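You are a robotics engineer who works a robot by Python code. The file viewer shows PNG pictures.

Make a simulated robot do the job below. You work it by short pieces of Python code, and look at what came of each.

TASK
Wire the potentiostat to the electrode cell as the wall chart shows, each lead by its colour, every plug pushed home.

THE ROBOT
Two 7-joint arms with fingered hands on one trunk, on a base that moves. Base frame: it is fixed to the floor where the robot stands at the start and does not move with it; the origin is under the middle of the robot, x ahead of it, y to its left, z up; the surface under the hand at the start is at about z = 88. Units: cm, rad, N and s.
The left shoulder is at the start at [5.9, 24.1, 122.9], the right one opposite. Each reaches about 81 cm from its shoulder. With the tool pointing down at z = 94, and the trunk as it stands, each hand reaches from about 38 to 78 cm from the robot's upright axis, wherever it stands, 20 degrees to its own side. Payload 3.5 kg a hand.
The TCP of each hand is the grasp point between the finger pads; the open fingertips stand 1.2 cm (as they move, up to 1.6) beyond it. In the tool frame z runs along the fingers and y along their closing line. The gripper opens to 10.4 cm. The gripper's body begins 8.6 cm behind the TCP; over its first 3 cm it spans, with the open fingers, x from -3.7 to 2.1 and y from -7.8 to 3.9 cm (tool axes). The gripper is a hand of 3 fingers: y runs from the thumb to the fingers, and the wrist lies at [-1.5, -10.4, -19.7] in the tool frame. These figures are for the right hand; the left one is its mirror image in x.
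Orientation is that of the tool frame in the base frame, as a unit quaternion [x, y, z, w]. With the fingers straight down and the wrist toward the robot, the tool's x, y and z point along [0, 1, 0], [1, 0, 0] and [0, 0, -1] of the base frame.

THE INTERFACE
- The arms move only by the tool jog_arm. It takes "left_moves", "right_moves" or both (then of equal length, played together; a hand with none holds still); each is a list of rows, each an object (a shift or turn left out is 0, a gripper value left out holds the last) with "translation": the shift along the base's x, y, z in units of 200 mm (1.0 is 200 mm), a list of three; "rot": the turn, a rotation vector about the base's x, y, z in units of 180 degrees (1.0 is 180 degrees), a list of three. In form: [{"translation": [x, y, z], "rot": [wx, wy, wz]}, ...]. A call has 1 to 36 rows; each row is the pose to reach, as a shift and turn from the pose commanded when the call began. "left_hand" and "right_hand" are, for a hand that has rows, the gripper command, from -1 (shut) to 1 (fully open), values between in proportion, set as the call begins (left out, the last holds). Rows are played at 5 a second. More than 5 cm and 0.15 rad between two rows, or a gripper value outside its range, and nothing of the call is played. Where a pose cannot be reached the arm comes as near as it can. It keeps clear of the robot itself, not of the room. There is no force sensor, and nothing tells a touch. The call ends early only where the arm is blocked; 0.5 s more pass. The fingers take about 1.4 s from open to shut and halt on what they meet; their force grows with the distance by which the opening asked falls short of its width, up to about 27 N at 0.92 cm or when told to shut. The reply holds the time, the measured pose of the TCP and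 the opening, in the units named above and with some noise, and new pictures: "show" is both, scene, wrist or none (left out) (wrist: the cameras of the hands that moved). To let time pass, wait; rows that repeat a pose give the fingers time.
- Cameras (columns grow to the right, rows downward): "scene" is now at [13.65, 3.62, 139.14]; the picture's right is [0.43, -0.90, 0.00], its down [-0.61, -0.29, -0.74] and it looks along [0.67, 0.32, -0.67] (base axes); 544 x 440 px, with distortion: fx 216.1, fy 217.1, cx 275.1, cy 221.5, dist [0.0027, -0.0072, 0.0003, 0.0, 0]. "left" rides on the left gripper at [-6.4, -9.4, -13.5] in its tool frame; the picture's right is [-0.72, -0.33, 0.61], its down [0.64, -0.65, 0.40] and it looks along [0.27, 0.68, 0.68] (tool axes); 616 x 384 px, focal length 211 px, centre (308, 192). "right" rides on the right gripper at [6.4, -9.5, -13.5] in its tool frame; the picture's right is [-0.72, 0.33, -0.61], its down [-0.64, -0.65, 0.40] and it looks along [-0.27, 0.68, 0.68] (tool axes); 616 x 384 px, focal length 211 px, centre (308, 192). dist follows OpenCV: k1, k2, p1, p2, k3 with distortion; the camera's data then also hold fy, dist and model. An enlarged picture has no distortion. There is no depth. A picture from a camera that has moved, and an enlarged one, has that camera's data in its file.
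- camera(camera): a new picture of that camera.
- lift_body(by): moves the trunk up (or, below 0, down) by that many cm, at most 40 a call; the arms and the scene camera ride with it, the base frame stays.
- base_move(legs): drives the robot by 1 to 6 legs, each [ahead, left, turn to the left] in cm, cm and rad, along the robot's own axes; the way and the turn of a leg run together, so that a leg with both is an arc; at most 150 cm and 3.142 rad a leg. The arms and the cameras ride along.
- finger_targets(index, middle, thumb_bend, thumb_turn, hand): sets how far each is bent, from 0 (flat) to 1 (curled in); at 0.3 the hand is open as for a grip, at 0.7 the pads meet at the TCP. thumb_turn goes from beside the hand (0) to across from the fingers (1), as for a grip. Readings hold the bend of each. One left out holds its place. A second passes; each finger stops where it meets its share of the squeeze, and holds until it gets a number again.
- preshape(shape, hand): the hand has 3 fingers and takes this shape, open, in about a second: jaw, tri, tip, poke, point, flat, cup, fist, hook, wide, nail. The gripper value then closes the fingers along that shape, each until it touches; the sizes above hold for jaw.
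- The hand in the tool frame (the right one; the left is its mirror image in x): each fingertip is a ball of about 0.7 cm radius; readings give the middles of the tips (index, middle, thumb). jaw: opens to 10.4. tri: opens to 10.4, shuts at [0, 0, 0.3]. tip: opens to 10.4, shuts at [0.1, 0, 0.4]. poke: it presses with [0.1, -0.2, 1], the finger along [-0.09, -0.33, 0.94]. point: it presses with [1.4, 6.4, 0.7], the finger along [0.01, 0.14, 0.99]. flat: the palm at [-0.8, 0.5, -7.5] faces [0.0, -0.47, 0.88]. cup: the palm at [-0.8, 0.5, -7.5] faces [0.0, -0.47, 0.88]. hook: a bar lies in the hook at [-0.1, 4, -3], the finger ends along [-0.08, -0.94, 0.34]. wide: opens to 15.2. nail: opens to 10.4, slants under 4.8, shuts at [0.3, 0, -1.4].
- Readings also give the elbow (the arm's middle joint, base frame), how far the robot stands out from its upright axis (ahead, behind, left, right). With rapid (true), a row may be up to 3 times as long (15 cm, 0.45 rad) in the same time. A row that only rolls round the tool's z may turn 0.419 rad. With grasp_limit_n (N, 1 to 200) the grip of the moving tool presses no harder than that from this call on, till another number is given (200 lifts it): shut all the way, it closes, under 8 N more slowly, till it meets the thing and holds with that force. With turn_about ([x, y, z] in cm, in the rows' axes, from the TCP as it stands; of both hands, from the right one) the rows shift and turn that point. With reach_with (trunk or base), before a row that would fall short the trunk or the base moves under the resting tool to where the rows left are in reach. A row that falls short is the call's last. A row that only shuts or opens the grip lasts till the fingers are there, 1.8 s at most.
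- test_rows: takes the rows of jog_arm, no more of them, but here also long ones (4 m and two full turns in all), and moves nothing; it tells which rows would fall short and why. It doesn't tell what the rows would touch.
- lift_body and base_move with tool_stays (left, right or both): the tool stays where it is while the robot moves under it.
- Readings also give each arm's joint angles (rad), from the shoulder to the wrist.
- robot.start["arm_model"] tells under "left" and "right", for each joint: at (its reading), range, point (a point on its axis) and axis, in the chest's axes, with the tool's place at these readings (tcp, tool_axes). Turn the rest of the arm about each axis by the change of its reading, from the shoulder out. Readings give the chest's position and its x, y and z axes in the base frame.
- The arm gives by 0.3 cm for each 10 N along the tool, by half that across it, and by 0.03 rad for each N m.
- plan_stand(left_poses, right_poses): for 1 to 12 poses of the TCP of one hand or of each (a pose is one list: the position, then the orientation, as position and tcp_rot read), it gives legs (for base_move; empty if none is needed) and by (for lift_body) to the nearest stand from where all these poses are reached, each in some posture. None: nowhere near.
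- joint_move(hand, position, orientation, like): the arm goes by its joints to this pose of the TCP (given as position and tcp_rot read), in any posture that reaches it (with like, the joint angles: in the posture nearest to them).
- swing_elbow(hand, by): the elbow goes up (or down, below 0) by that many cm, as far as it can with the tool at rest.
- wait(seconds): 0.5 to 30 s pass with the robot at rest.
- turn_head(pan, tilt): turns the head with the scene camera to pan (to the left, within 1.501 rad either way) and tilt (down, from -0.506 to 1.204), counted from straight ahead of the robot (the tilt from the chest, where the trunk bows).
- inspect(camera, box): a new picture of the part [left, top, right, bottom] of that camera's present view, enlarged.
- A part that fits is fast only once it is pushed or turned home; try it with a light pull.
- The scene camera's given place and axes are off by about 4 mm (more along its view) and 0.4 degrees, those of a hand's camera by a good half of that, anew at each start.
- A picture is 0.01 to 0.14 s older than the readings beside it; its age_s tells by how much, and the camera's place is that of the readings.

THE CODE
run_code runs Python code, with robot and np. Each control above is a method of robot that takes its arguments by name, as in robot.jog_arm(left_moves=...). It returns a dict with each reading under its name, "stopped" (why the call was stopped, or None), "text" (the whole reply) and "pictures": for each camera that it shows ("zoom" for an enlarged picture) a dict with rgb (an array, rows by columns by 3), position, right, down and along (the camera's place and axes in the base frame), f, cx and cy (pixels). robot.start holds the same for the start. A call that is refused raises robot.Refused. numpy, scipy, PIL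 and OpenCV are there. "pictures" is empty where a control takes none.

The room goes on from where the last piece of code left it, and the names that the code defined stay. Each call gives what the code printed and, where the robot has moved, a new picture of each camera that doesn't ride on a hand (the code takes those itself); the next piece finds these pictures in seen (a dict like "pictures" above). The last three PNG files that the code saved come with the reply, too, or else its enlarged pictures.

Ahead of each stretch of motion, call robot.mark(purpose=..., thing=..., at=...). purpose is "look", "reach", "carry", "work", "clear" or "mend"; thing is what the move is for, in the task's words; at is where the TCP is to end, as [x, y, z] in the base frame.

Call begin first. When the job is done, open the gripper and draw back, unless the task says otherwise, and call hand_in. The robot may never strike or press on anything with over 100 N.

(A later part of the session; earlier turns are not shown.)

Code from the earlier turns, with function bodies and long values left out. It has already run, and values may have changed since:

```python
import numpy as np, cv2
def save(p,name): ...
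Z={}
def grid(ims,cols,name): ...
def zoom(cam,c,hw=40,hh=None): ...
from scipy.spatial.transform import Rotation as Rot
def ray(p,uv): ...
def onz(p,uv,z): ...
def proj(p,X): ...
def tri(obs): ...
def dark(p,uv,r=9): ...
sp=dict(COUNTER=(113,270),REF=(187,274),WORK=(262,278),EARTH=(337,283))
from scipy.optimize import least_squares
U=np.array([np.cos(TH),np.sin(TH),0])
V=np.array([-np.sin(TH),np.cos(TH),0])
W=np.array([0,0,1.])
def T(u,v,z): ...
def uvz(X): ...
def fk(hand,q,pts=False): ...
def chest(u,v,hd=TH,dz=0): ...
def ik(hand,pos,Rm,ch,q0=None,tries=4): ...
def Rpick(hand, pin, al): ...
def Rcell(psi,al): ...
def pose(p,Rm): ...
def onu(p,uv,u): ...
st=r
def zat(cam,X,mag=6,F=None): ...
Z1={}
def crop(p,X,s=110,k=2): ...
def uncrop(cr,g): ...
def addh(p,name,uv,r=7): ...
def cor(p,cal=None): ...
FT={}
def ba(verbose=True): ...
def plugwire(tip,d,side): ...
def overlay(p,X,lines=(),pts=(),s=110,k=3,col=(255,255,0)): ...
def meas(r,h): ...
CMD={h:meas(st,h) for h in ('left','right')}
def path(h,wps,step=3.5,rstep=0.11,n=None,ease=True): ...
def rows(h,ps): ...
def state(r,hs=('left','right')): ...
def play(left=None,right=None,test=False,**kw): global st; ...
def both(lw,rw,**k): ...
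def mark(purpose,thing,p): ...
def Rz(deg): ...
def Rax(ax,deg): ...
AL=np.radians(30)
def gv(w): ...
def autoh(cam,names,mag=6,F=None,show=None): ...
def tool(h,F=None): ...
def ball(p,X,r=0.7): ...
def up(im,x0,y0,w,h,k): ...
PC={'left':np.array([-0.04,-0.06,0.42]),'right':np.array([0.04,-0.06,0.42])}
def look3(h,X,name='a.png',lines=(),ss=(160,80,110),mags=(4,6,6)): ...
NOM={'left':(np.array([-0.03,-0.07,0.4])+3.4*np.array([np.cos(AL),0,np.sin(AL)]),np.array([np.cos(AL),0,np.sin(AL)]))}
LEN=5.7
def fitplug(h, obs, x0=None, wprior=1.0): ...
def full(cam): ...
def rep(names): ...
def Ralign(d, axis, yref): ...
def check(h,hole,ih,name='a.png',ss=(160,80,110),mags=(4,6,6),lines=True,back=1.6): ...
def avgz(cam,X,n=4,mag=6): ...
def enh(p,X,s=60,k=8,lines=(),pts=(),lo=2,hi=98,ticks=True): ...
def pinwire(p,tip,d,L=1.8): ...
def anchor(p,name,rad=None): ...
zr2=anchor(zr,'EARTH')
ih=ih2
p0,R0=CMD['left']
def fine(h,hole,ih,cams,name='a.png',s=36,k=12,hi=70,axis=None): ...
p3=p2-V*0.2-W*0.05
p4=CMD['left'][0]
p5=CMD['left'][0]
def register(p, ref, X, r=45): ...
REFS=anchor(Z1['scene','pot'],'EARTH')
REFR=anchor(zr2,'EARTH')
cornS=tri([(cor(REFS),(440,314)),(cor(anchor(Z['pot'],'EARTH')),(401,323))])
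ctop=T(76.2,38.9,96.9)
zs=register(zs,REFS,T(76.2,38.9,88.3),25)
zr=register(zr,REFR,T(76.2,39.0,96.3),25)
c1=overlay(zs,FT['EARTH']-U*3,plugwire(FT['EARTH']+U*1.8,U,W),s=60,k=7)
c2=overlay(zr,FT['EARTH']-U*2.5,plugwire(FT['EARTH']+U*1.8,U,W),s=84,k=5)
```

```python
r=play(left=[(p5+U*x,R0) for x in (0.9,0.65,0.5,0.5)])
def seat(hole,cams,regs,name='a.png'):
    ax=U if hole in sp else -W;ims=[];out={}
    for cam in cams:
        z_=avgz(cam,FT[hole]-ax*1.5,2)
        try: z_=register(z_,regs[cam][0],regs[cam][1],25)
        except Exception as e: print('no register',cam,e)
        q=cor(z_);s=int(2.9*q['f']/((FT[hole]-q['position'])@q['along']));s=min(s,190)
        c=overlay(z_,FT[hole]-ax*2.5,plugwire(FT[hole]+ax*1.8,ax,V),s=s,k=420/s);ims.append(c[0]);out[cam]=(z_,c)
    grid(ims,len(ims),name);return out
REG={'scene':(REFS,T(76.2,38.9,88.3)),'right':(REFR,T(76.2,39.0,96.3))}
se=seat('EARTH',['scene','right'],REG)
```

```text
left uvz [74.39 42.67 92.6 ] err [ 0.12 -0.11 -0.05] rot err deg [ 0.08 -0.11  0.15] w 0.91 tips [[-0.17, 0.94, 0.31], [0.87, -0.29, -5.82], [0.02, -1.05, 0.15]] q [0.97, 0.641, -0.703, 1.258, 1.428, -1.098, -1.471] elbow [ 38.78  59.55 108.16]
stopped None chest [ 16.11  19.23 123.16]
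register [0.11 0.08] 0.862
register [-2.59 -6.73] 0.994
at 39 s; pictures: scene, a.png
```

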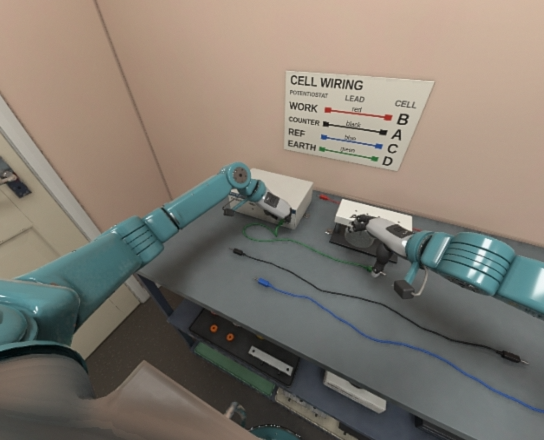

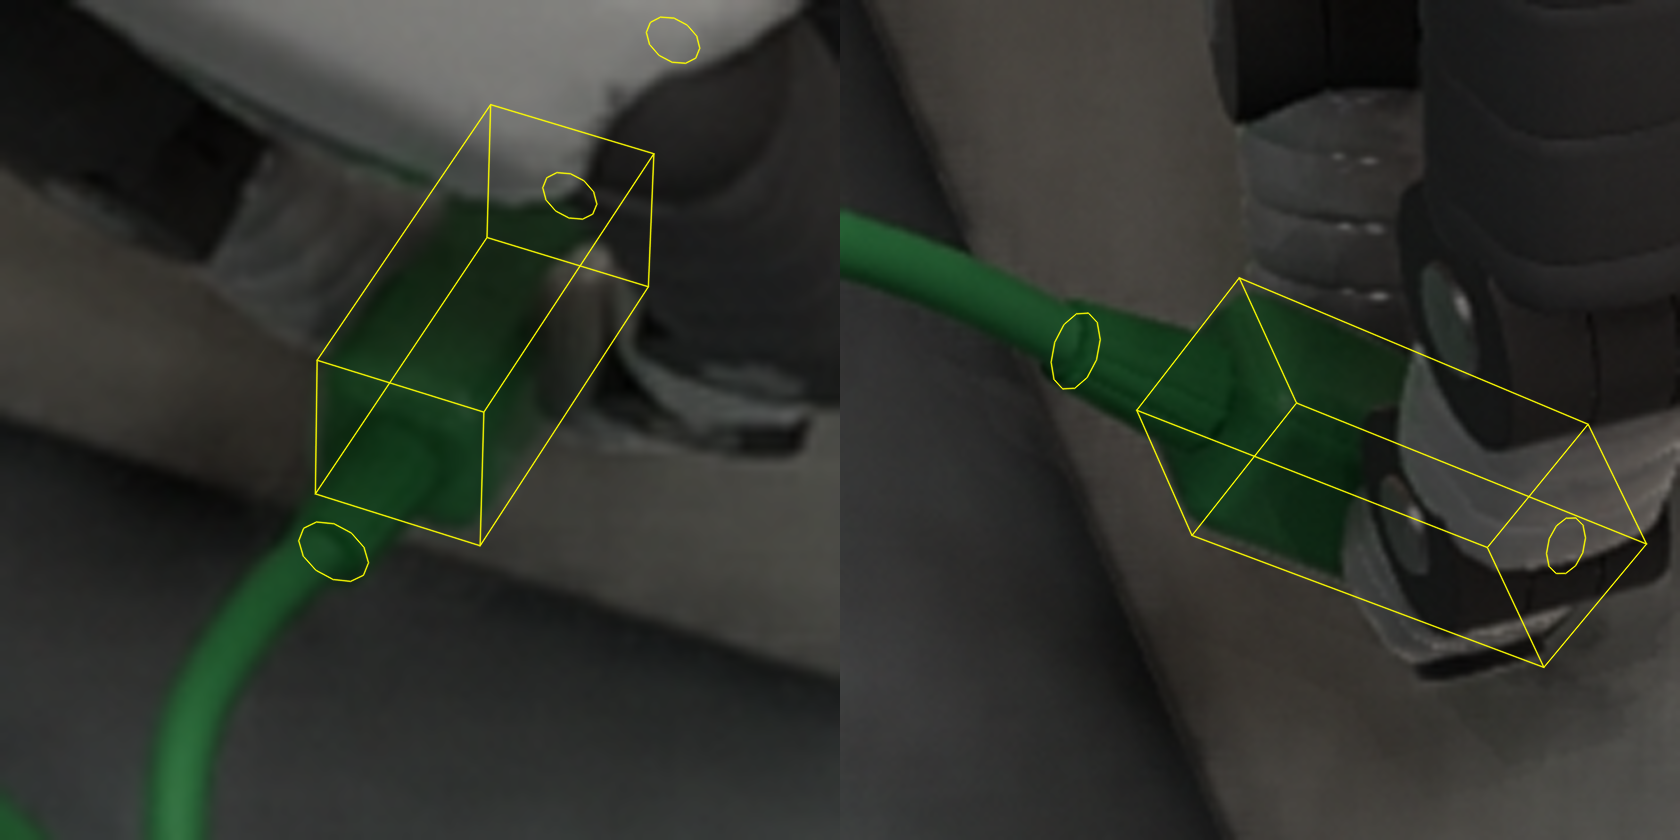

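```python
r=play(left=[(p5+U*x,R0) for x in (0.3,0.3)])
se=seat('EARTH',['scene','right'],REG)
```

```text
left uvz [74.33 42.73 92.53] err [ 0.25 -0.06 -0.12] rot err deg [ 0.06 -0.02  0.18] w 0.91 tips [[-0.15, 1.06, 0.29], [0.87, -0.29, -5.82], [0.16, -0.96, 0.21]] q [0.967, 0.644, -0.703, 1.267, 1.428, -1.096, -1.468] elbow [ 38.66  59.95 107.93]
stopped None chest [ 16.16  19.22 123.15]
register [ 0.07 -0.09] 0.866
register [-2.62 -6.65] 0.993
at 40 s; pictures: scene, a.png
```

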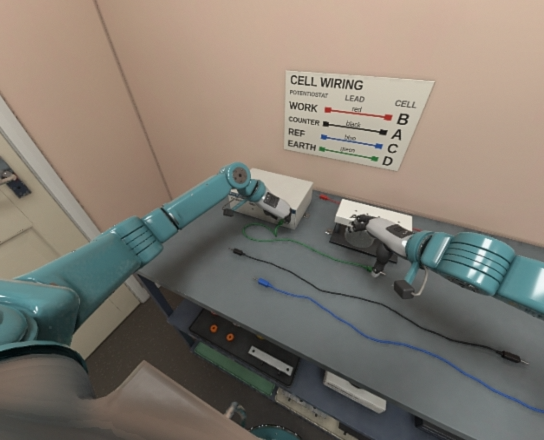

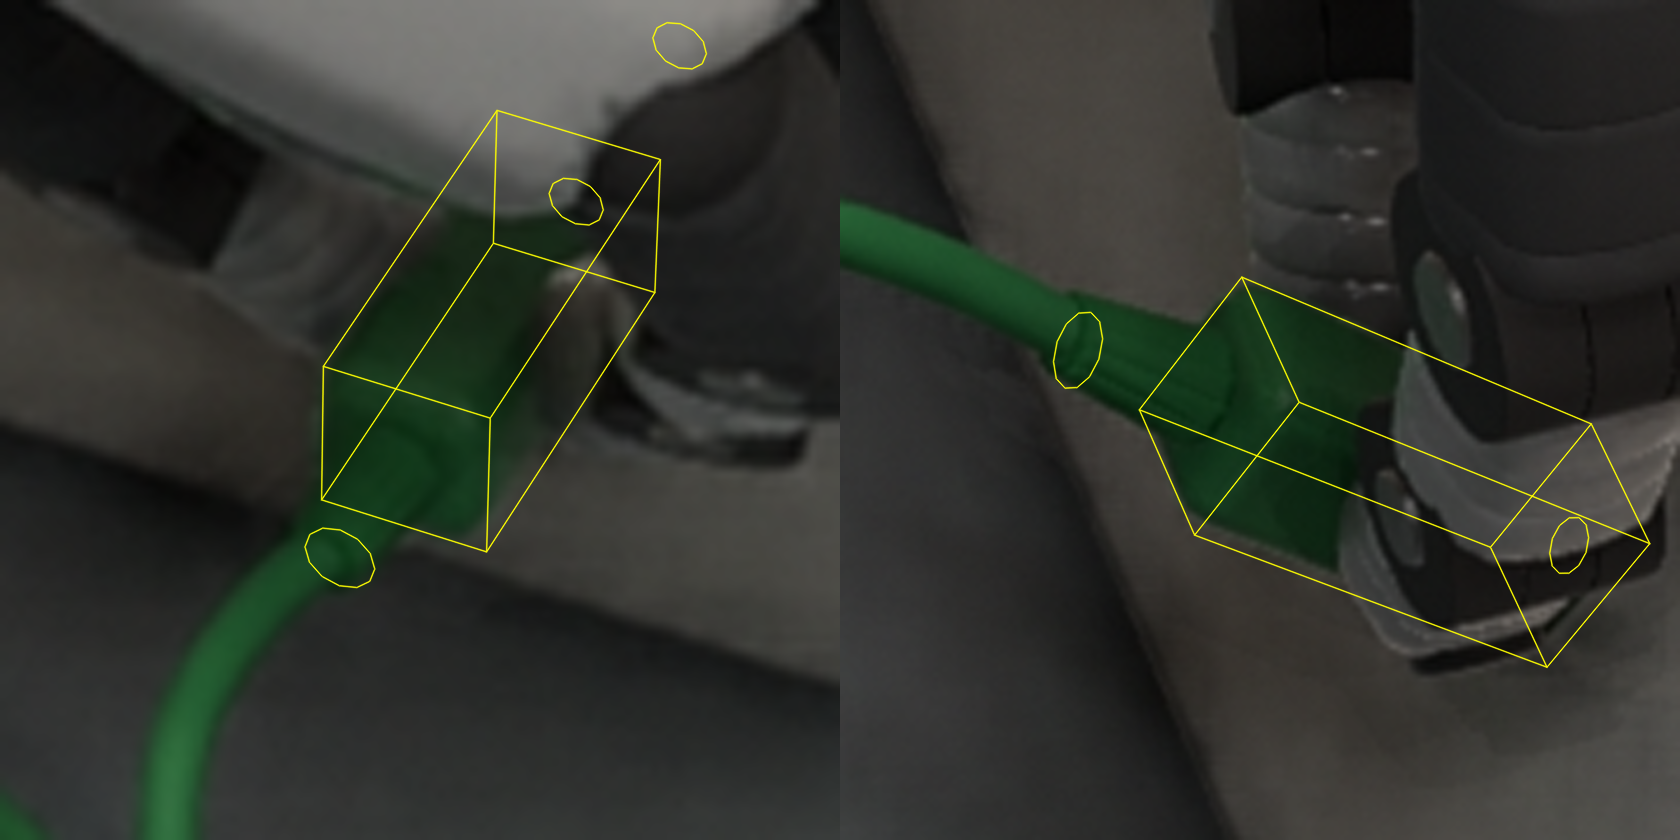

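```python
pn=p5+U*0.72
mark('clear','green plug in EARTH',pn-U*4+W*7)
r=play(left=[(pn,R0)])
r=play(left=[(pn,R0)],left_hand=gv(2.4))
r=play(left=path('left',[(pn-U*0.8+W*2.2,R0),(pn-U*5+W*7+V*2,Rz(15)@R0)],step=2.5))
se=seat('EARTH',['scene','right'],REG)
a=robot.inspect(camera='scene',box=[200,170,340,300])['pictures']['zoom'];R=full('right');L=full('left');grid([a['rgb'],R['rgb'],L['rgb']],3,'b.png')
```

```text
left uvz [74.45 42.74 92.64] err [-0.05 -0.05 -0.01] rot err deg [0.05 0.   0.15] w 0.91 tips [[-0.15, 1.01, 0.31], [0.87, -0.29, -5.82], [-0.02, -1.12, 0.13]] q [0.976, 0.635, -0.703, 1.248, 1.429, -1.103, -1.478] elbow [ 38.79  59.48 107.95]
stopped None chest [ 16.01  19.26 123.21]
left uvz [74.76 42.8  92.69] err [0.27 0.02 0.04] rot err deg [ 0.1  -0.1   0.04] w 2.62 tips [[-0.06, 1.94, 0.35], [0.92, -0.35, -4.99], [-0.04, -2.01, 0.28]] q [0.979, 0.634, -0.703, 1.241, 1.429, -1.101, -1.482] elbow [ 39.17  59.44 108.4 ]
stopped None chest [ 16.07  19.27 123.21]
left uvz [69.51 44.83 99.54] err [ 0.02  0.05 -0.11] rot err deg [ 0.05  0.11 -0.02] w 2.62 tips [[-0.06, 1.94, 0.35], [0.94, -0.38, -4.69], [-0.04, -2.01, 0.28]] q [0.923, 0.869, -0.675, 1.728, 1.244, -1.098, -0.876] elbow [ 34.85  65.08 110.26]
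stopped None chest [ 15.96  19.21 123.12]
register [0.16 0.04] 0.97
register [-2.76 -6.82] 0.998
at 44 s; pictures: scene, a.png, b.png
```

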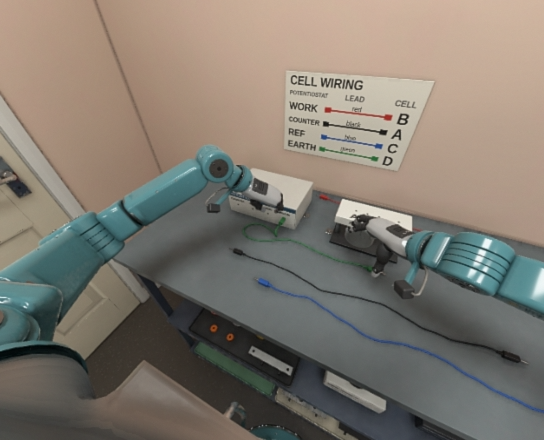

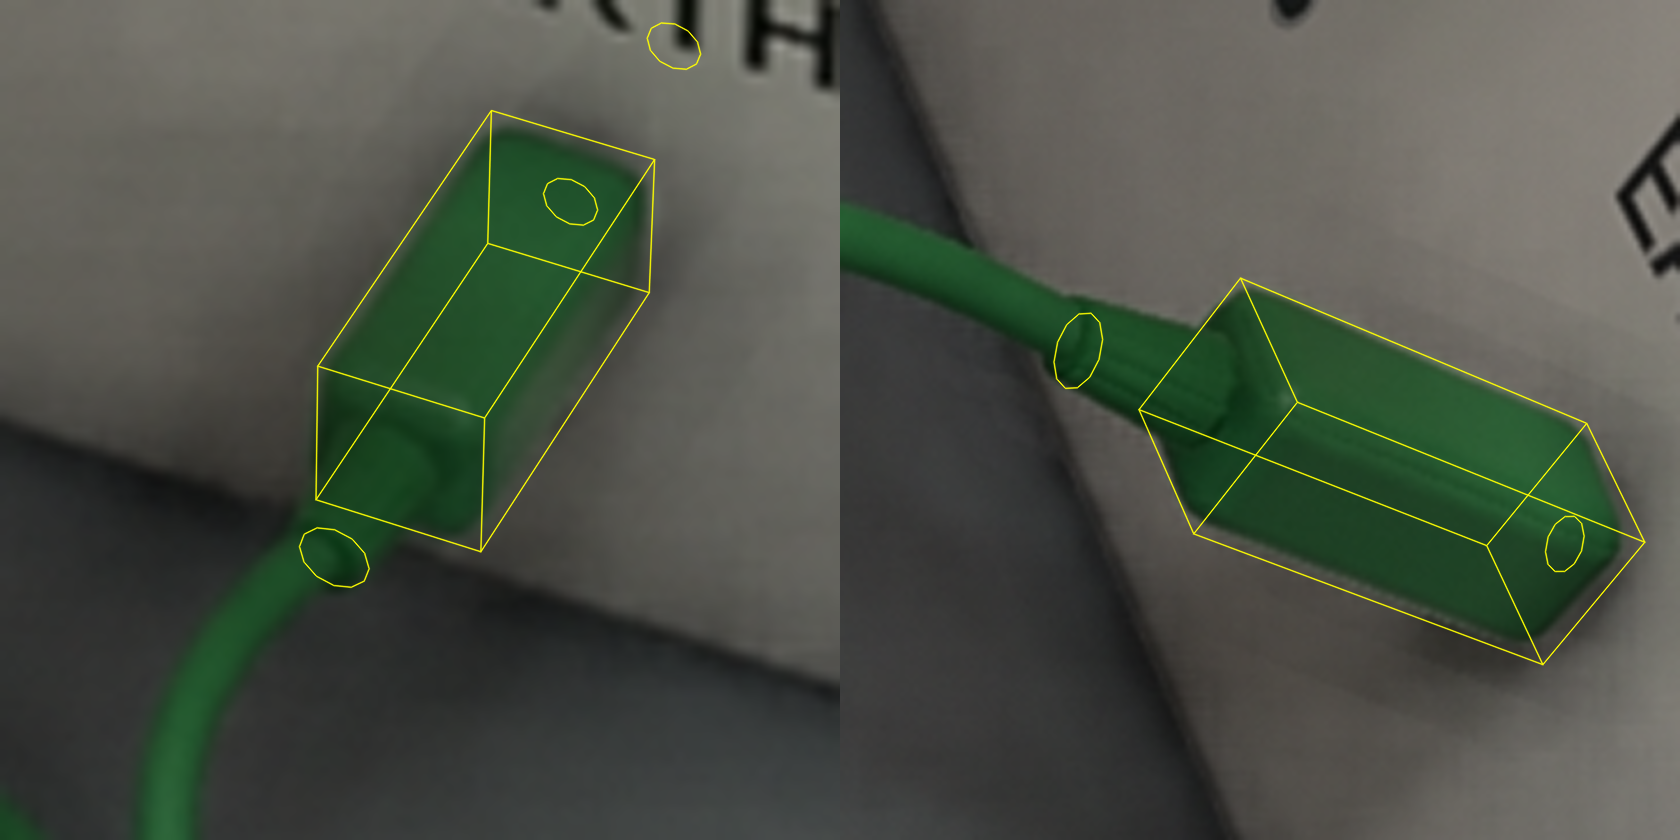

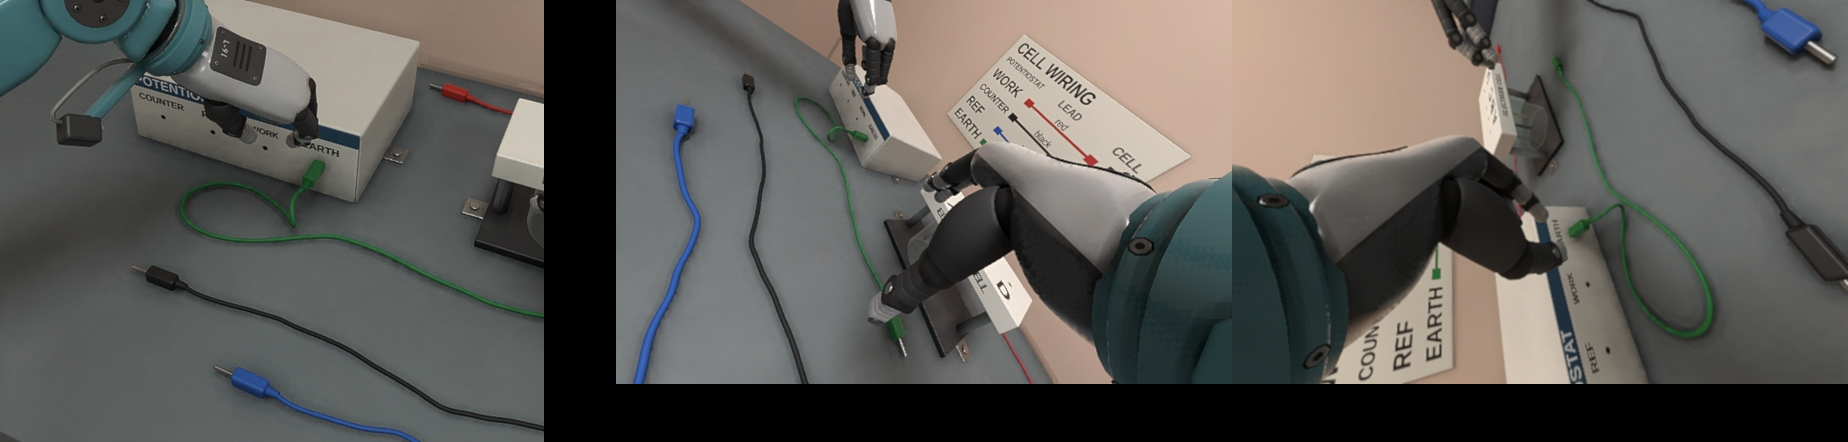

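```python
def grasp_pose(h,t,s_,al=AL,back=3.4,zc=88.85):
    d=t-s_;d[2]=0;d/=np.linalg.norm(d);c=(t+s_)/2;gp=c-d*(back-2.85);gp[2]=zc
    Rg=Rpick(h,d,al);return gp-Rg@PC[h],Rg,gp
pg,Rg,gp=grasp_pose('left',FT['kLt'],FT['kLs'])
mark('reach','black lead, left plug',pg)
ps=path('left',[(pg+W*6+U*1.0,Rz(-8)@Rg),(pg+W*2,Rg)],step=3.0)
ps+=[(pg+W*x,Rg) for x in (1.1,0.45,0.1,0)]
r=play(left=ps)
o=look3('left',gp)
```

```text
left uvz [59.75 50.65 89.18] err [ 0.09  0.02 -0.05] rot err deg [-0.21 -0.1   0.03] w 2.61 tips [[-0.06, 1.94, 0.35], [0.94, -0.38, -4.69], [-0.04, -2.01, 0.28]] q [0.567, 0.737, -0.752, 2.047, 0.058, -1.679, 0.599] elbow [ 30.49  62.03 102.55]
stopped None chest [ 15.95  19.2  123.12]
at 47 s; pictures: scene, a.png
```

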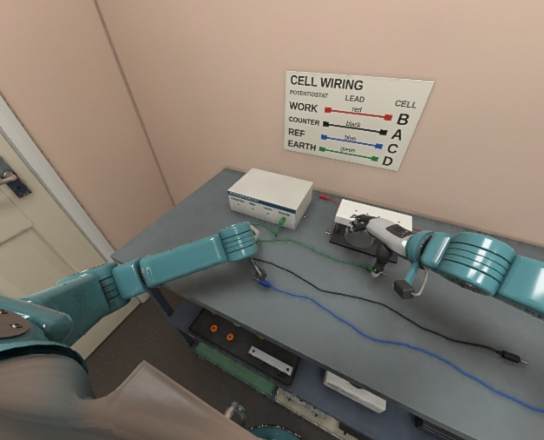

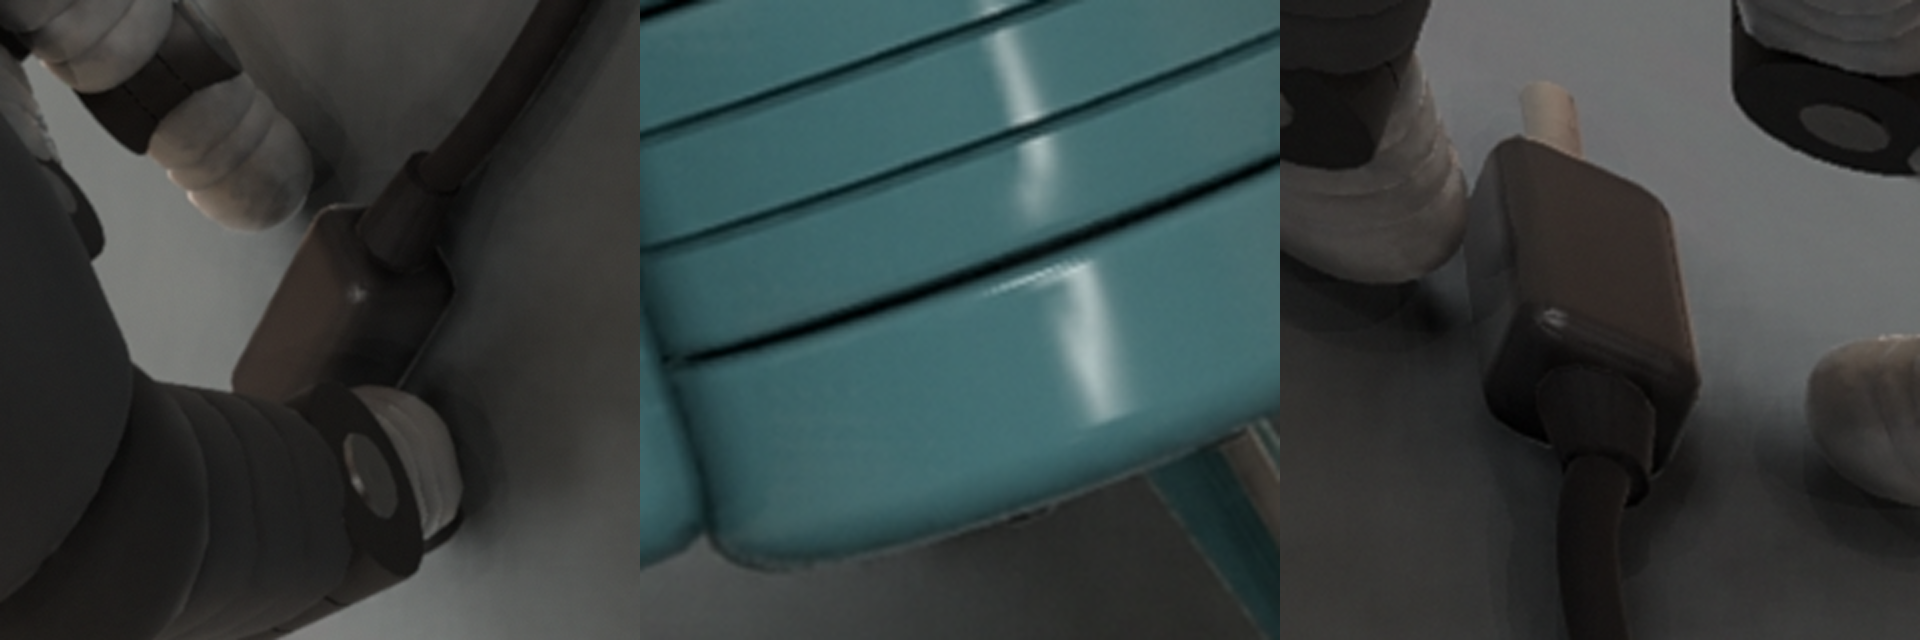

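```python
r=play(left=[CMD['left']],left_hand=-1)
ihn=(np.array([2.88,0.08,2.08]),np.array([0.875,0.012,0.484])/np.linalg.norm([0.875,0.012,0.484]))
NOM['left']=ihn
Ri=Ralign(ihn[1],U,-V);so=FT['COUNTER']-U*1.0-Ri@ihn[0]
if r['left_grip_width']>0.7:
    mark('carry','black lead, left plug to COUNTER',so)
    r=play(left=path('left',[(pg+W*3,Rg),(T(65,57.5,95.5),Rz(40)@Ri),(so-U*1.5+W*0.4,Rz(5)@Ri),(so,Ri)],step=2.6))
    o,tl=check('left','COUNTER',ihn,ss=(190,90,130))
```

```text
left uvz [59.75 50.65 89.18] err [ 0.09  0.02 -0.05] rot err deg [-0.21 -0.1   0.03] w 0.97 tips [[-0.07, 1.0, 0.41], [0.92, -0.25, -5.29], [-0.01, -1.25, 0.17]] q [0.567, 0.738, -0.752, 2.047, 0.058, -1.679, 0.599] elbow [ 30.49  62.03 102.55]
stopped None chest [ 15.96  19.21 123.12]
left uvz [71.71 60.81 92.53] err [ 0.08 -0.17  0.1 ] rot err deg [ 0.06 -0.13 -0.09] w 0.97 tips [[-0.07, 1.0, 0.41], [0.9, -0.19, -5.9], [-0.15, -1.14, 0.14]] q [1.002, 0.855, -0.637, 0.913, 1.749, -1.279, -1.988] elbow [ 35.96  64.68 111.33]
stopped None chest [ 15.96  19.12 123.1 ]
tip-hole uvz [-0.85 -0.16  0.04] dir uvz [1.0, -0.001, 0.001] tool err [ 0.15 -0.16  0.04]
at 55 s; pictures: scene, a.png
```

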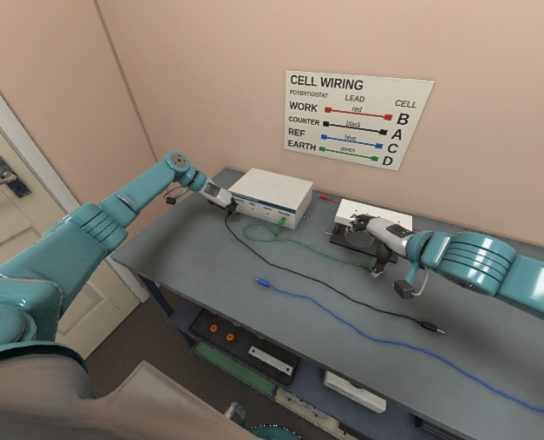

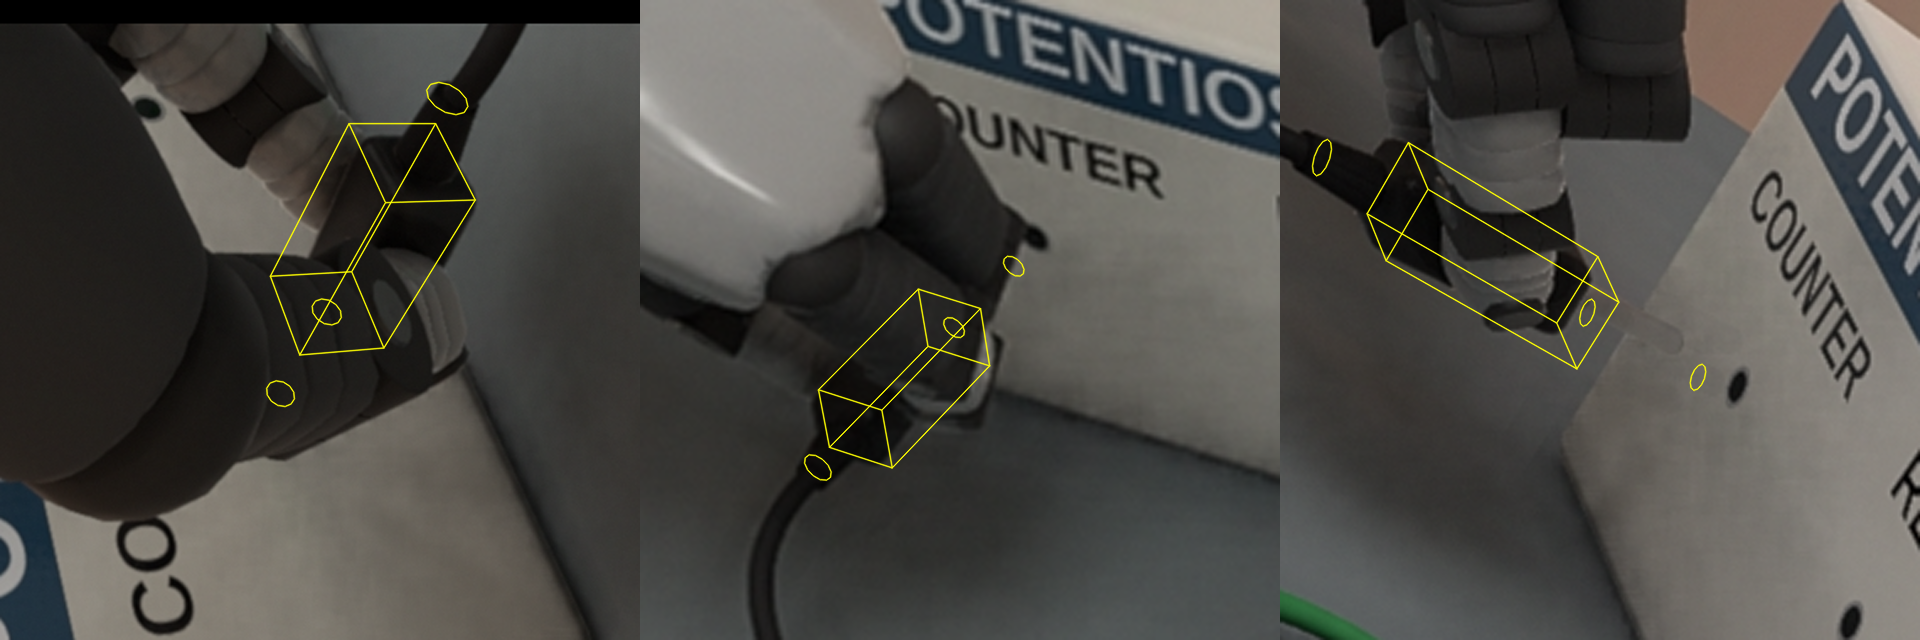

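```python
def ticks(im,step=100):
    im=im.copy()
    for x in range(0,im.shape[1],step):
        for y in range(0,im.shape[0],step): cv2.drawMarker(im,(x,y),(0,200,255),cv2.MARKER_CROSS,5,1)
    return im
def enh2(p,X,cm=1.1,n=500,lo=3,hi=80):
    q=cor(p);s=max(12,int(cm*q['f']/((X-q['position'])@q['along'])));c=proj(q,X);x0=int(c[0])-s;y0=int(c[1])-s
    pad=cv2.copyMakeBorder(np.asarray(p['rgb'],np.float32),700,700,700,700,cv2.BORDER_REPLICATE)
    sub=pad[y0+700:y0+700+2*s,x0+700:x0+700+2*s];im=cv2.resize(sub,(n,n),interpolation=cv2.INTER_CUBIC)
    a,b=np.percentile(sub[s//3:-s//3,s//3:-s//3].mean(2),[lo,hi]);m=0.2*(b-a)+5;a-=m;b+=m
    return ticks(np.clip((im-a)/(b-a)*255,0,255).astype(np.uint8)),(x0,y0,n/(2*s),n)
def survey(h,hole,ih,anch,name='a.png'):
    tl=tool(h);tip=tl[0]+tl[1]@ih[0];dd=tl[1]@ih[1];out={};top=[];bot=[];o_='right' if h=='left' else 'left'
    for cam in (o_,'scene',h):
        z_=avgz(cam,tip-dd*(2.2 if cam!=h else 4.6),3,6 if cam!=h else 4)
        a=anch.get(cam)
        try:
            if isinstance(a,str): z_=anchor(z_,a)
            elif a is not None: z_=register(z_,a[0],a[1],25)
        except Exception as e: print('no anchor',cam,e)
        e1=enh2(z_,tip-0.2*dd,cm=1.3,lo=12,hi=90) if cam!=h else enh2(z_,tip-4.3*dd,cm=2.0,hi=60)
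        e2=enh2(z_,tip-5.3*dd,cm=1.3,hi=55)
        out[cam]=(z_,e1,e2);top.append(e1[0]);bot.append(e2[0])
    grid(top+bot,3,name);return out,tl
sv,tl=survey('left','COUNTER',ihn,{'right':'COUNTER','scene':'REF'})
```

```text
anchor COUNTER [-2.7  -6.54]
anchor REF [0.56 0.35]
at 57 s; pictures: a.png
```

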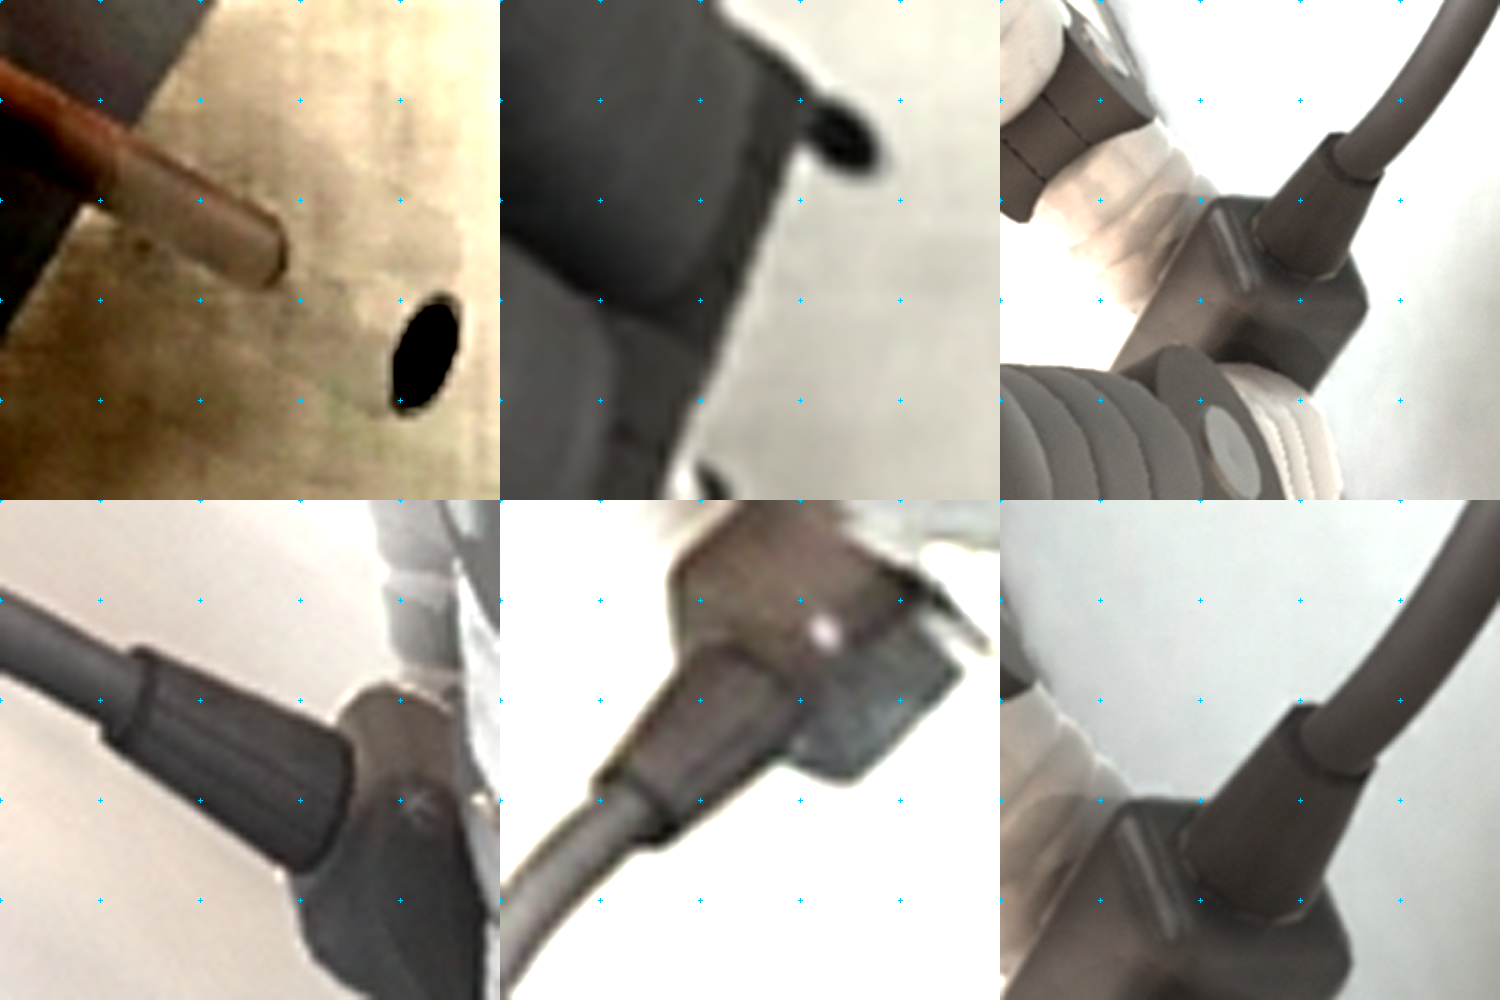

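```python
def wfit(h,hole,sv,tl,pts,ih):
    # pts: (camera, 1 or 2 (crop), kind, pixel)
    t0=tl[0]+tl[1]@ih[0];d0=tl[1]@ih[1];e1=np.cross(d0,tl[1][:,1]);e1/=np.linalg.norm(e1);e2=np.cross(d0,e1)
    def mk(x):
        d=d0+x[3]*e1+x[4]*e2;d/=np.linalg.norm(d);return t0-3.4*d0+x[:3]+3.4*d,d
    qs={c:cor(sv[c][0]) for c in sv}
    def res(x):
        t,d=mk(x);out=[]
        for c,j,k,g in pts:
            q=qs[c];uv=uncrop(sv[c][j],g);off=x[5:8] if c==h else 0
            if k=='a':
                a=proj(q,t+off);b=proj(q,t-3*d+off);n=np.array([-(b-a)[1],(b-a)[0]]);n/=np.linalg.norm(n)
                out.append(np.array([(uv-a)@n*((t-q['position'])@q['along'])/q['f']]))
            else:
                X=t-d*{'s':LEN,'c':0.2,'b':4.65}.get(k,k)+off;out.append((proj(q,X)-uv)*((X-q['position'])@q['along'])/q['f'])
        return out
    wts=np.concatenate([np.full(1 if k=='a' else 2,1/(0.06 if k=='b' else 0.03)) for c,j,k,g in pts])
    r=least_squares(lambda x:np.r_[np.concatenate(res(x))*wts,x[:3]/0.3,x[3:5]/0.15,x[5:]/0.15],np.zeros(8));t,d=mk(r.x)
    C=np.linalg.inv(r.jac.T@r.jac);J=np.c_[np.eye(3),3.4*e1,3.4*e2];Ct=J@C[:5,:5]@J.T;B=np.array([U,V,W])
    print('tip-hole',uvz(t-FT[hole]),'sd',np.sqrt(np.diag(B@Ct@B.T)),'dir',np.round(uvz(d),3).tolist(),'own shift',uvz(r.x[5:]),'res',[np.round(e,2).tolist() for e in res(r.x)])
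    ih=(tl[1].T@(t-tl[0]),tl[1].T@d);print('in hand',ih)
    return t,d,ih
t,d,ih=wfit('left','COUNTER',sv,tl,[('right',1,'c',(245,240)),('right',1,'a',(110,170)),('right',2,'s',(124,692)),('right',2,'b',(312,805)),('scene',2,'s',(628,812)),('scene',2,'b',(755,692)),('left',2,'s',(1336,738)),('left',2,'b',(1255,862))],ihn)
```

```text
tip-hole [-0.92 -0.13  0.08] sd [0.03 0.09 0.04] dir [0.995, -0.088, 0.049] own shift [-0.04 -0.15  0.09] res [[-0.01, 0.01], [-0.01], [0.0, -0.02], [0.11, 0.01], [0.01, 0.02], [0.01, 0.02], [0.02, 0.0], [-0.06, 0.01]]
in hand (array([2.84, 0.07, 2.01]), array([0.89, 0.1 , 0.44]))
at 57 s; pictures: none, as the robot has not moved
```

```python
import inspect as _i
BL=4.5
def wfit(h,hole,sv,tl,pts,ih):
    t0=tl[0]+tl[1]@ih[0];d0=tl[1]@ih[1];e1=np.cross(d0,tl[1][:,1]);e1/=np.linalg.norm(e1);e2=np.cross(d0,e1)
    def mk(x):
        d=d0+x[3]*e1+x[4]*e2;d/=np.linalg.norm(d);return t0-3.4*d0+x[:3]+3.4*d,d
    qs={c:cor(sv[c][0]) for c in sv}
    def res(x):
        t,d=mk(x);out=[]
        for c,j,k,g in pts:
            q=qs[c];uv=uncrop(sv[c][j],g);off=x[5:8] if c==h else 0
            if k=='a':
                a=proj(q,t+off);b=proj(q,t-3*d+off);n=np.array([-(b-a)[1],(b-a)[0]]);n/=np.linalg.norm(n)
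                out.append(np.array([(uv-a)@n*((t-q['position'])@q['along'])/q['f']]))
            else:
                X=t-d*{'s':LEN,'c':0.2,'b':BL}.get(k,k)+off;out.append((proj(q,X)-uv)*((X-q['position'])@q['along'])/q['f'])
        return out
    wts=np.concatenate([np.full(1 if k=='a' else 2,1/(0.06 if k=='b' else 0.03)) for c,j,k,g in pts])
    r=least_squares(lambda x:np.r_[np.concatenate(res(x))*wts,x[:3]/0.3,x[3:5]/0.15,x[5:]/0.15],np.zeros(8));t,d=mk(r.x)
    C=np.linalg.inv(r.jac.T@r.jac);J=np.c_[np.eye(3),3.4*e1,3.4*e2];Ct=J@C[:5,:5]@J.T;B=np.array([U,V,W])
    print('tip-hole',uvz(t-FT[hole]),'sd',np.sqrt(np.diag(B@Ct@B.T)),'dir',np.round(uvz(d),3).tolist(),'own shift',uvz(r.x[5:]),'res',[np.round(e,2).tolist() for e in res(r.x)])
    ih=(tl[1].T@(t-tl[0]),tl[1].T@d);print('in hand',ih)
    return t,d,ih
t,d,ih=wfit('left','COUNTER',sv,tl,[('right',1,'c',(245,240)),('right',1,'a',(110,170)),('right',2,'s',(124,692)),('right',2,'b',(312,805)),('scene',2,'s',(628,812)),('scene',2,'b',(755,692)),('left',2,'s',(1336,738)),('left',2,'b',(1255,862))],ihn)
def correct(h,hole,t,d,tl,gap,roll=0,frac=1.0):
    ax=U if hole in sp else -W
    c=np.cross(d,ax);dR=Rot.from_rotvec(frac*c/max(np.linalg.norm(c),1e-9)*np.arcsin(min(1,np.linalg.norm(c)))).as_matrix()
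    if roll: dR=Rax(ax,roll)@dR
    p=CMD[h][0]+(FT[hole]-ax*gap)-(tl[0]+dR@(t-tl[0]));return p,dR@CMD[h][1]
p1,R1=correct('left','COUNTER',t,d,tl,0.55,roll=-22)
print(uvz(p1),uvz(R1[:,2]))
r=play(left=path('left',[(p1,R1)],step=1.0,rstep=0.1))
sv,tl=survey('left','COUNTER',ih,{'right':'COUNTER','scene':'COUNTER'})
```

```text
tip-hole [-0.94 -0.16  0.09] sd [0.03 0.09 0.04] dir [0.994, -0.094, 0.05] own shift [-0.03 -0.17  0.07] res [[-0.03, 0.01], [-0.01], [-0.02, -0.04], [0.24, 0.08], [-0.01, 0.04], [0.09, -0.05], [0.03, -0.01], [-0.11, 0.07]]
in hand (array([2.82, 0.1 , 1.99]), array([0.89, 0.11, 0.44]))
[72.06 61.04 92.57] [ 0.44 -0.29 -0.85]
left uvz [72.   60.92 92.65] err [-0.06 -0.13  0.08] rot err deg [ 3.21  0.66 -0.66] w 1.02 tips [[-0.07, 1.0, 0.41], [0.9, -0.19, -5.9], [-0.11, -1.25, 0.25]] q [1.243, 0.658, -0.602, 0.199, 1.887, -1.515, -2.253] elbow [ 41.8   60.29 114.8 ]
stopped None chest [ 15.98  19.26 123.35]
anchor COUNTER [-2.65 -6.44]
anchor COUNTER [ 0.48 -0.06]
at 58 s; pictures: scene, a.png
```

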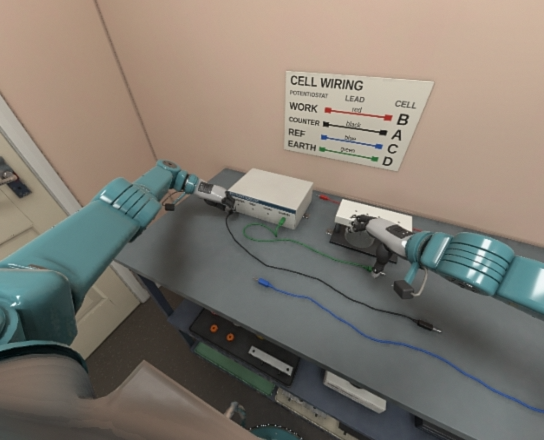

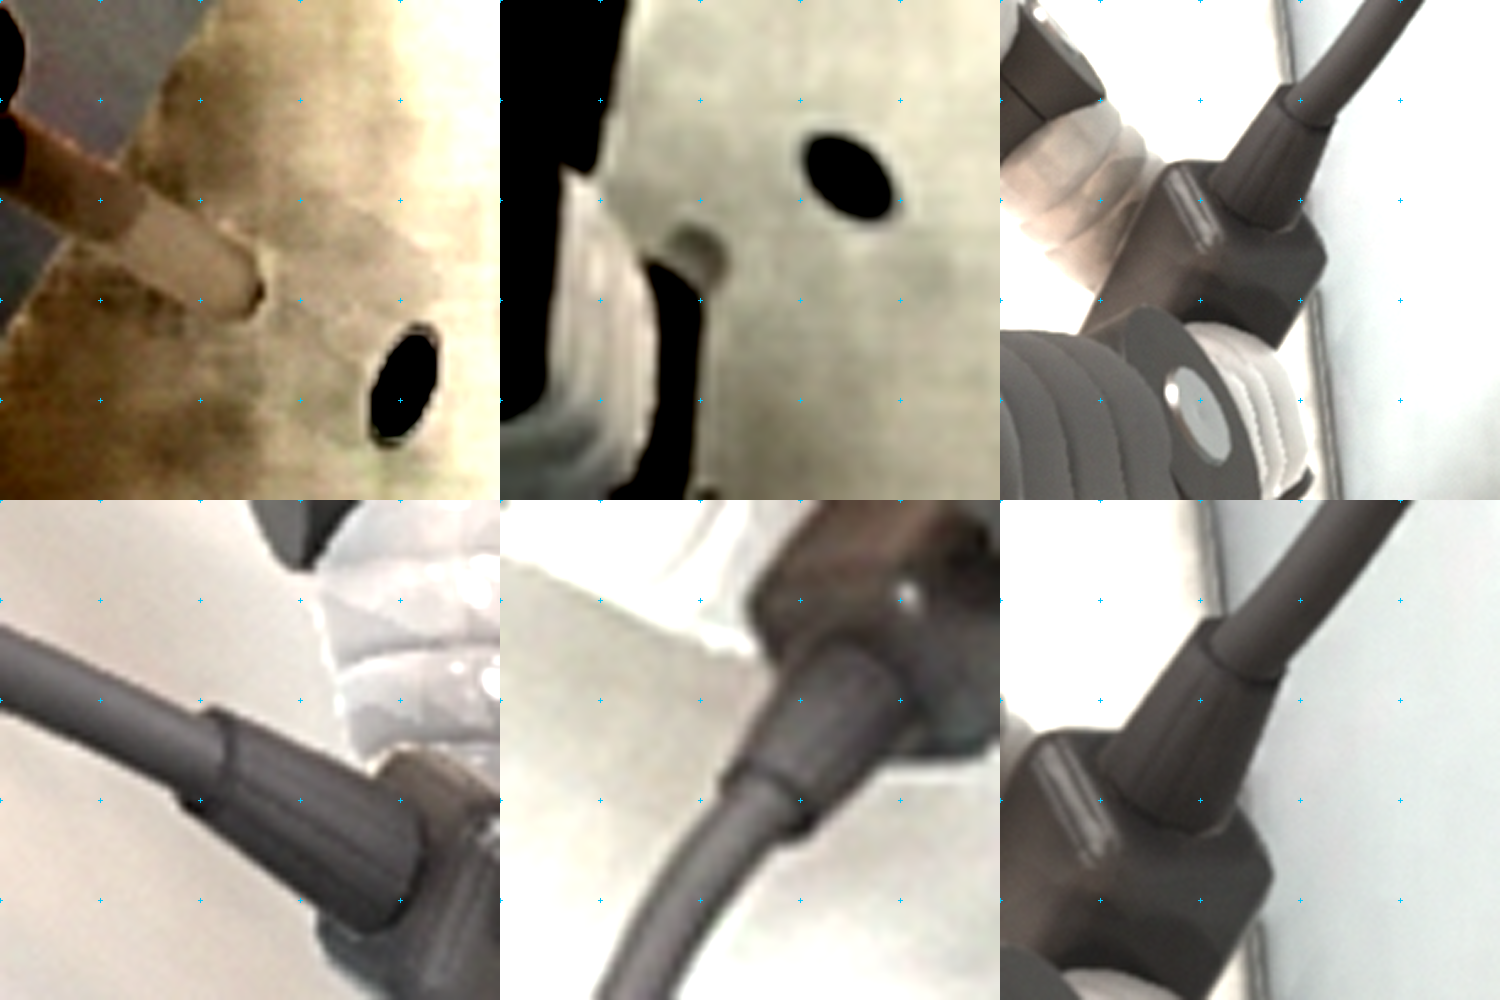

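```python
BL=4.75
t,d,ih=wfit('left','COUNTER',sv,tl,[('right',1,'c',(226,280)),('right',1,'a',(95,200)),('right',2,'s',(200,755)),('right',2,'b',(383,862)),('scene',1,'c',(692,262)),('scene',2,'s',(768,803)),('scene',2,'b',(868,685)),('left',2,'s',(1248,648)),('left',2,'b',(1168,785))],ih)
print(uvz(tri([(cor(sv['right'][0]),uncrop(sv['right'][1],(226,280))),(cor(sv['scene'][0]),uncrop(sv['scene'][1],(692,262)))])[0]-FT['COUNTER']))
print(uvz(tri([(cor(sv['right'][0]),uncrop(sv['right'][2],(200,755))),(cor(sv['scene'][0]),uncrop(sv['scene'][2],(768,803)))])[0]-FT['COUNTER']))
print(uvz(tl[0]-CMD['left'][0]),uvz(np.degrees(Rot.from_matrix(tl[1]@CMD['left'][1].T).as_rotvec())))
for roll in (0,-5,-10):
    Rr=Rax(U,roll)@Ralign(ih[1],U,-V);pe=FT['COUNTER']+U*2.4-Rr@ih[0]
    print(roll);play(left=path('left',[(pe,Rr)],step=1.5),test=True)
    e,q=ik('left',pe,Rr,(np.array(st['chest position']),np.array(st['chest axes']).T),q0=st['left_joint angles'],tries=1);print(e,q)
```

```text
tip-hole [-0.71  0.35 -0.09] sd [0.02 0.04 0.03] dir [0.993, 0.109, -0.038] own shift [-0.1  -0.2   0.24] res [[-0.03, -0.06], [-0.02], [0.06, 0.03], [-0.0, -0.01], [0.05, 0.04], [-0.01, -0.01], [-0.08, 0.06], [0.0, 0.02], [0.03, -0.03]]
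in hand (array([ 2.91, -0.49,  2.22]), array([ 0.9 , -0.03,  0.44]))
[-0.77  0.49 -0.17]
[-6.43 -0.32  0.15]
[-0.14 -0.29  0.27] [ 3.27 -0.52 -0.77]
0
every row is in reach
left fingertips at the last pose, as now bent (base frame): [[50.0, 81.4, 92.3], [47.9, 81.6, 98.5], [49.3, 83.5, 92.6]]
3.4431632214837044e-05 [ 1.34  0.59 -0.77  0.24  1.7  -1.41 -2.28]
-5
every row is in reach
left fingertips at the last pose, as now bent (base frame): [[50.0, 81.4, 92.4], [47.7, 82.1, 98.5], [49.2, 83.6, 92.6]]
0.791293332318039 [ 1.33  0.59 -0.66  0.2   1.68 -1.45 -2.31]
-10
left hand would fall short: row 1, 2, 3 (row 1: the arm is stretched; short by 0.6 cm and 0.035 rad; the last pose is in reach with the trunk moved by -15.0 cm; with reach_with the robot looks for a place from which the rows are in reach)
left fingertips at the last pose, as now bent (base frame): [[50.0, 81.5, 92.6], [47.5, 82.7, 98.4], [49.2, 83.6, 92.5]]
1.6145902725084766 [ 1.31  0.6  -0.63  0.2   1.74 -1.47 -2.32]
at 58 s; pictures: scene
```

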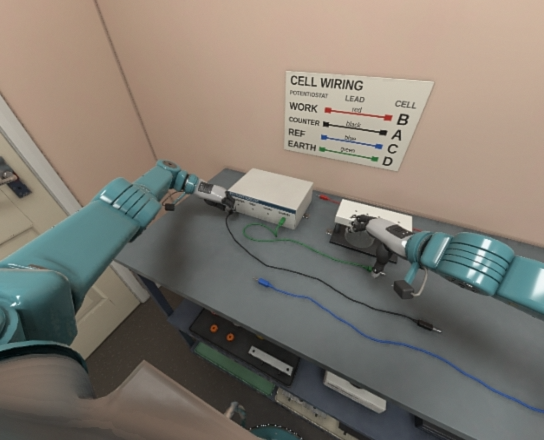

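```python
Lf=full('left');q=cor(Lf)
for k in sp: print(k,proj(q,FT[k]))
zl=zat('left',FT['REF'],3,Lf)
c=overlay(zl,FT['REF'],pts=[FT['REF'],FT['WORK'],FT['COUNTER']],s=190,k=2)
grid([cv2.resize(np.asarray(Lf['rgb']).astype(np.uint8),None,fx=2,fy=2),c[0]],2,'a.png')
save({'rgb':np.hstack([cv2.resize(np.asarray(Lf['rgb']).astype(np.uint8),(1219,760)),c[0]])},'a.png')
```

```text
COUNTER [304.02 260.26]
REF [305.19 213.18]
WORK [306.02 180.72]
EARTH [306.67 157.01]
at 58 s; pictures: a.png
```

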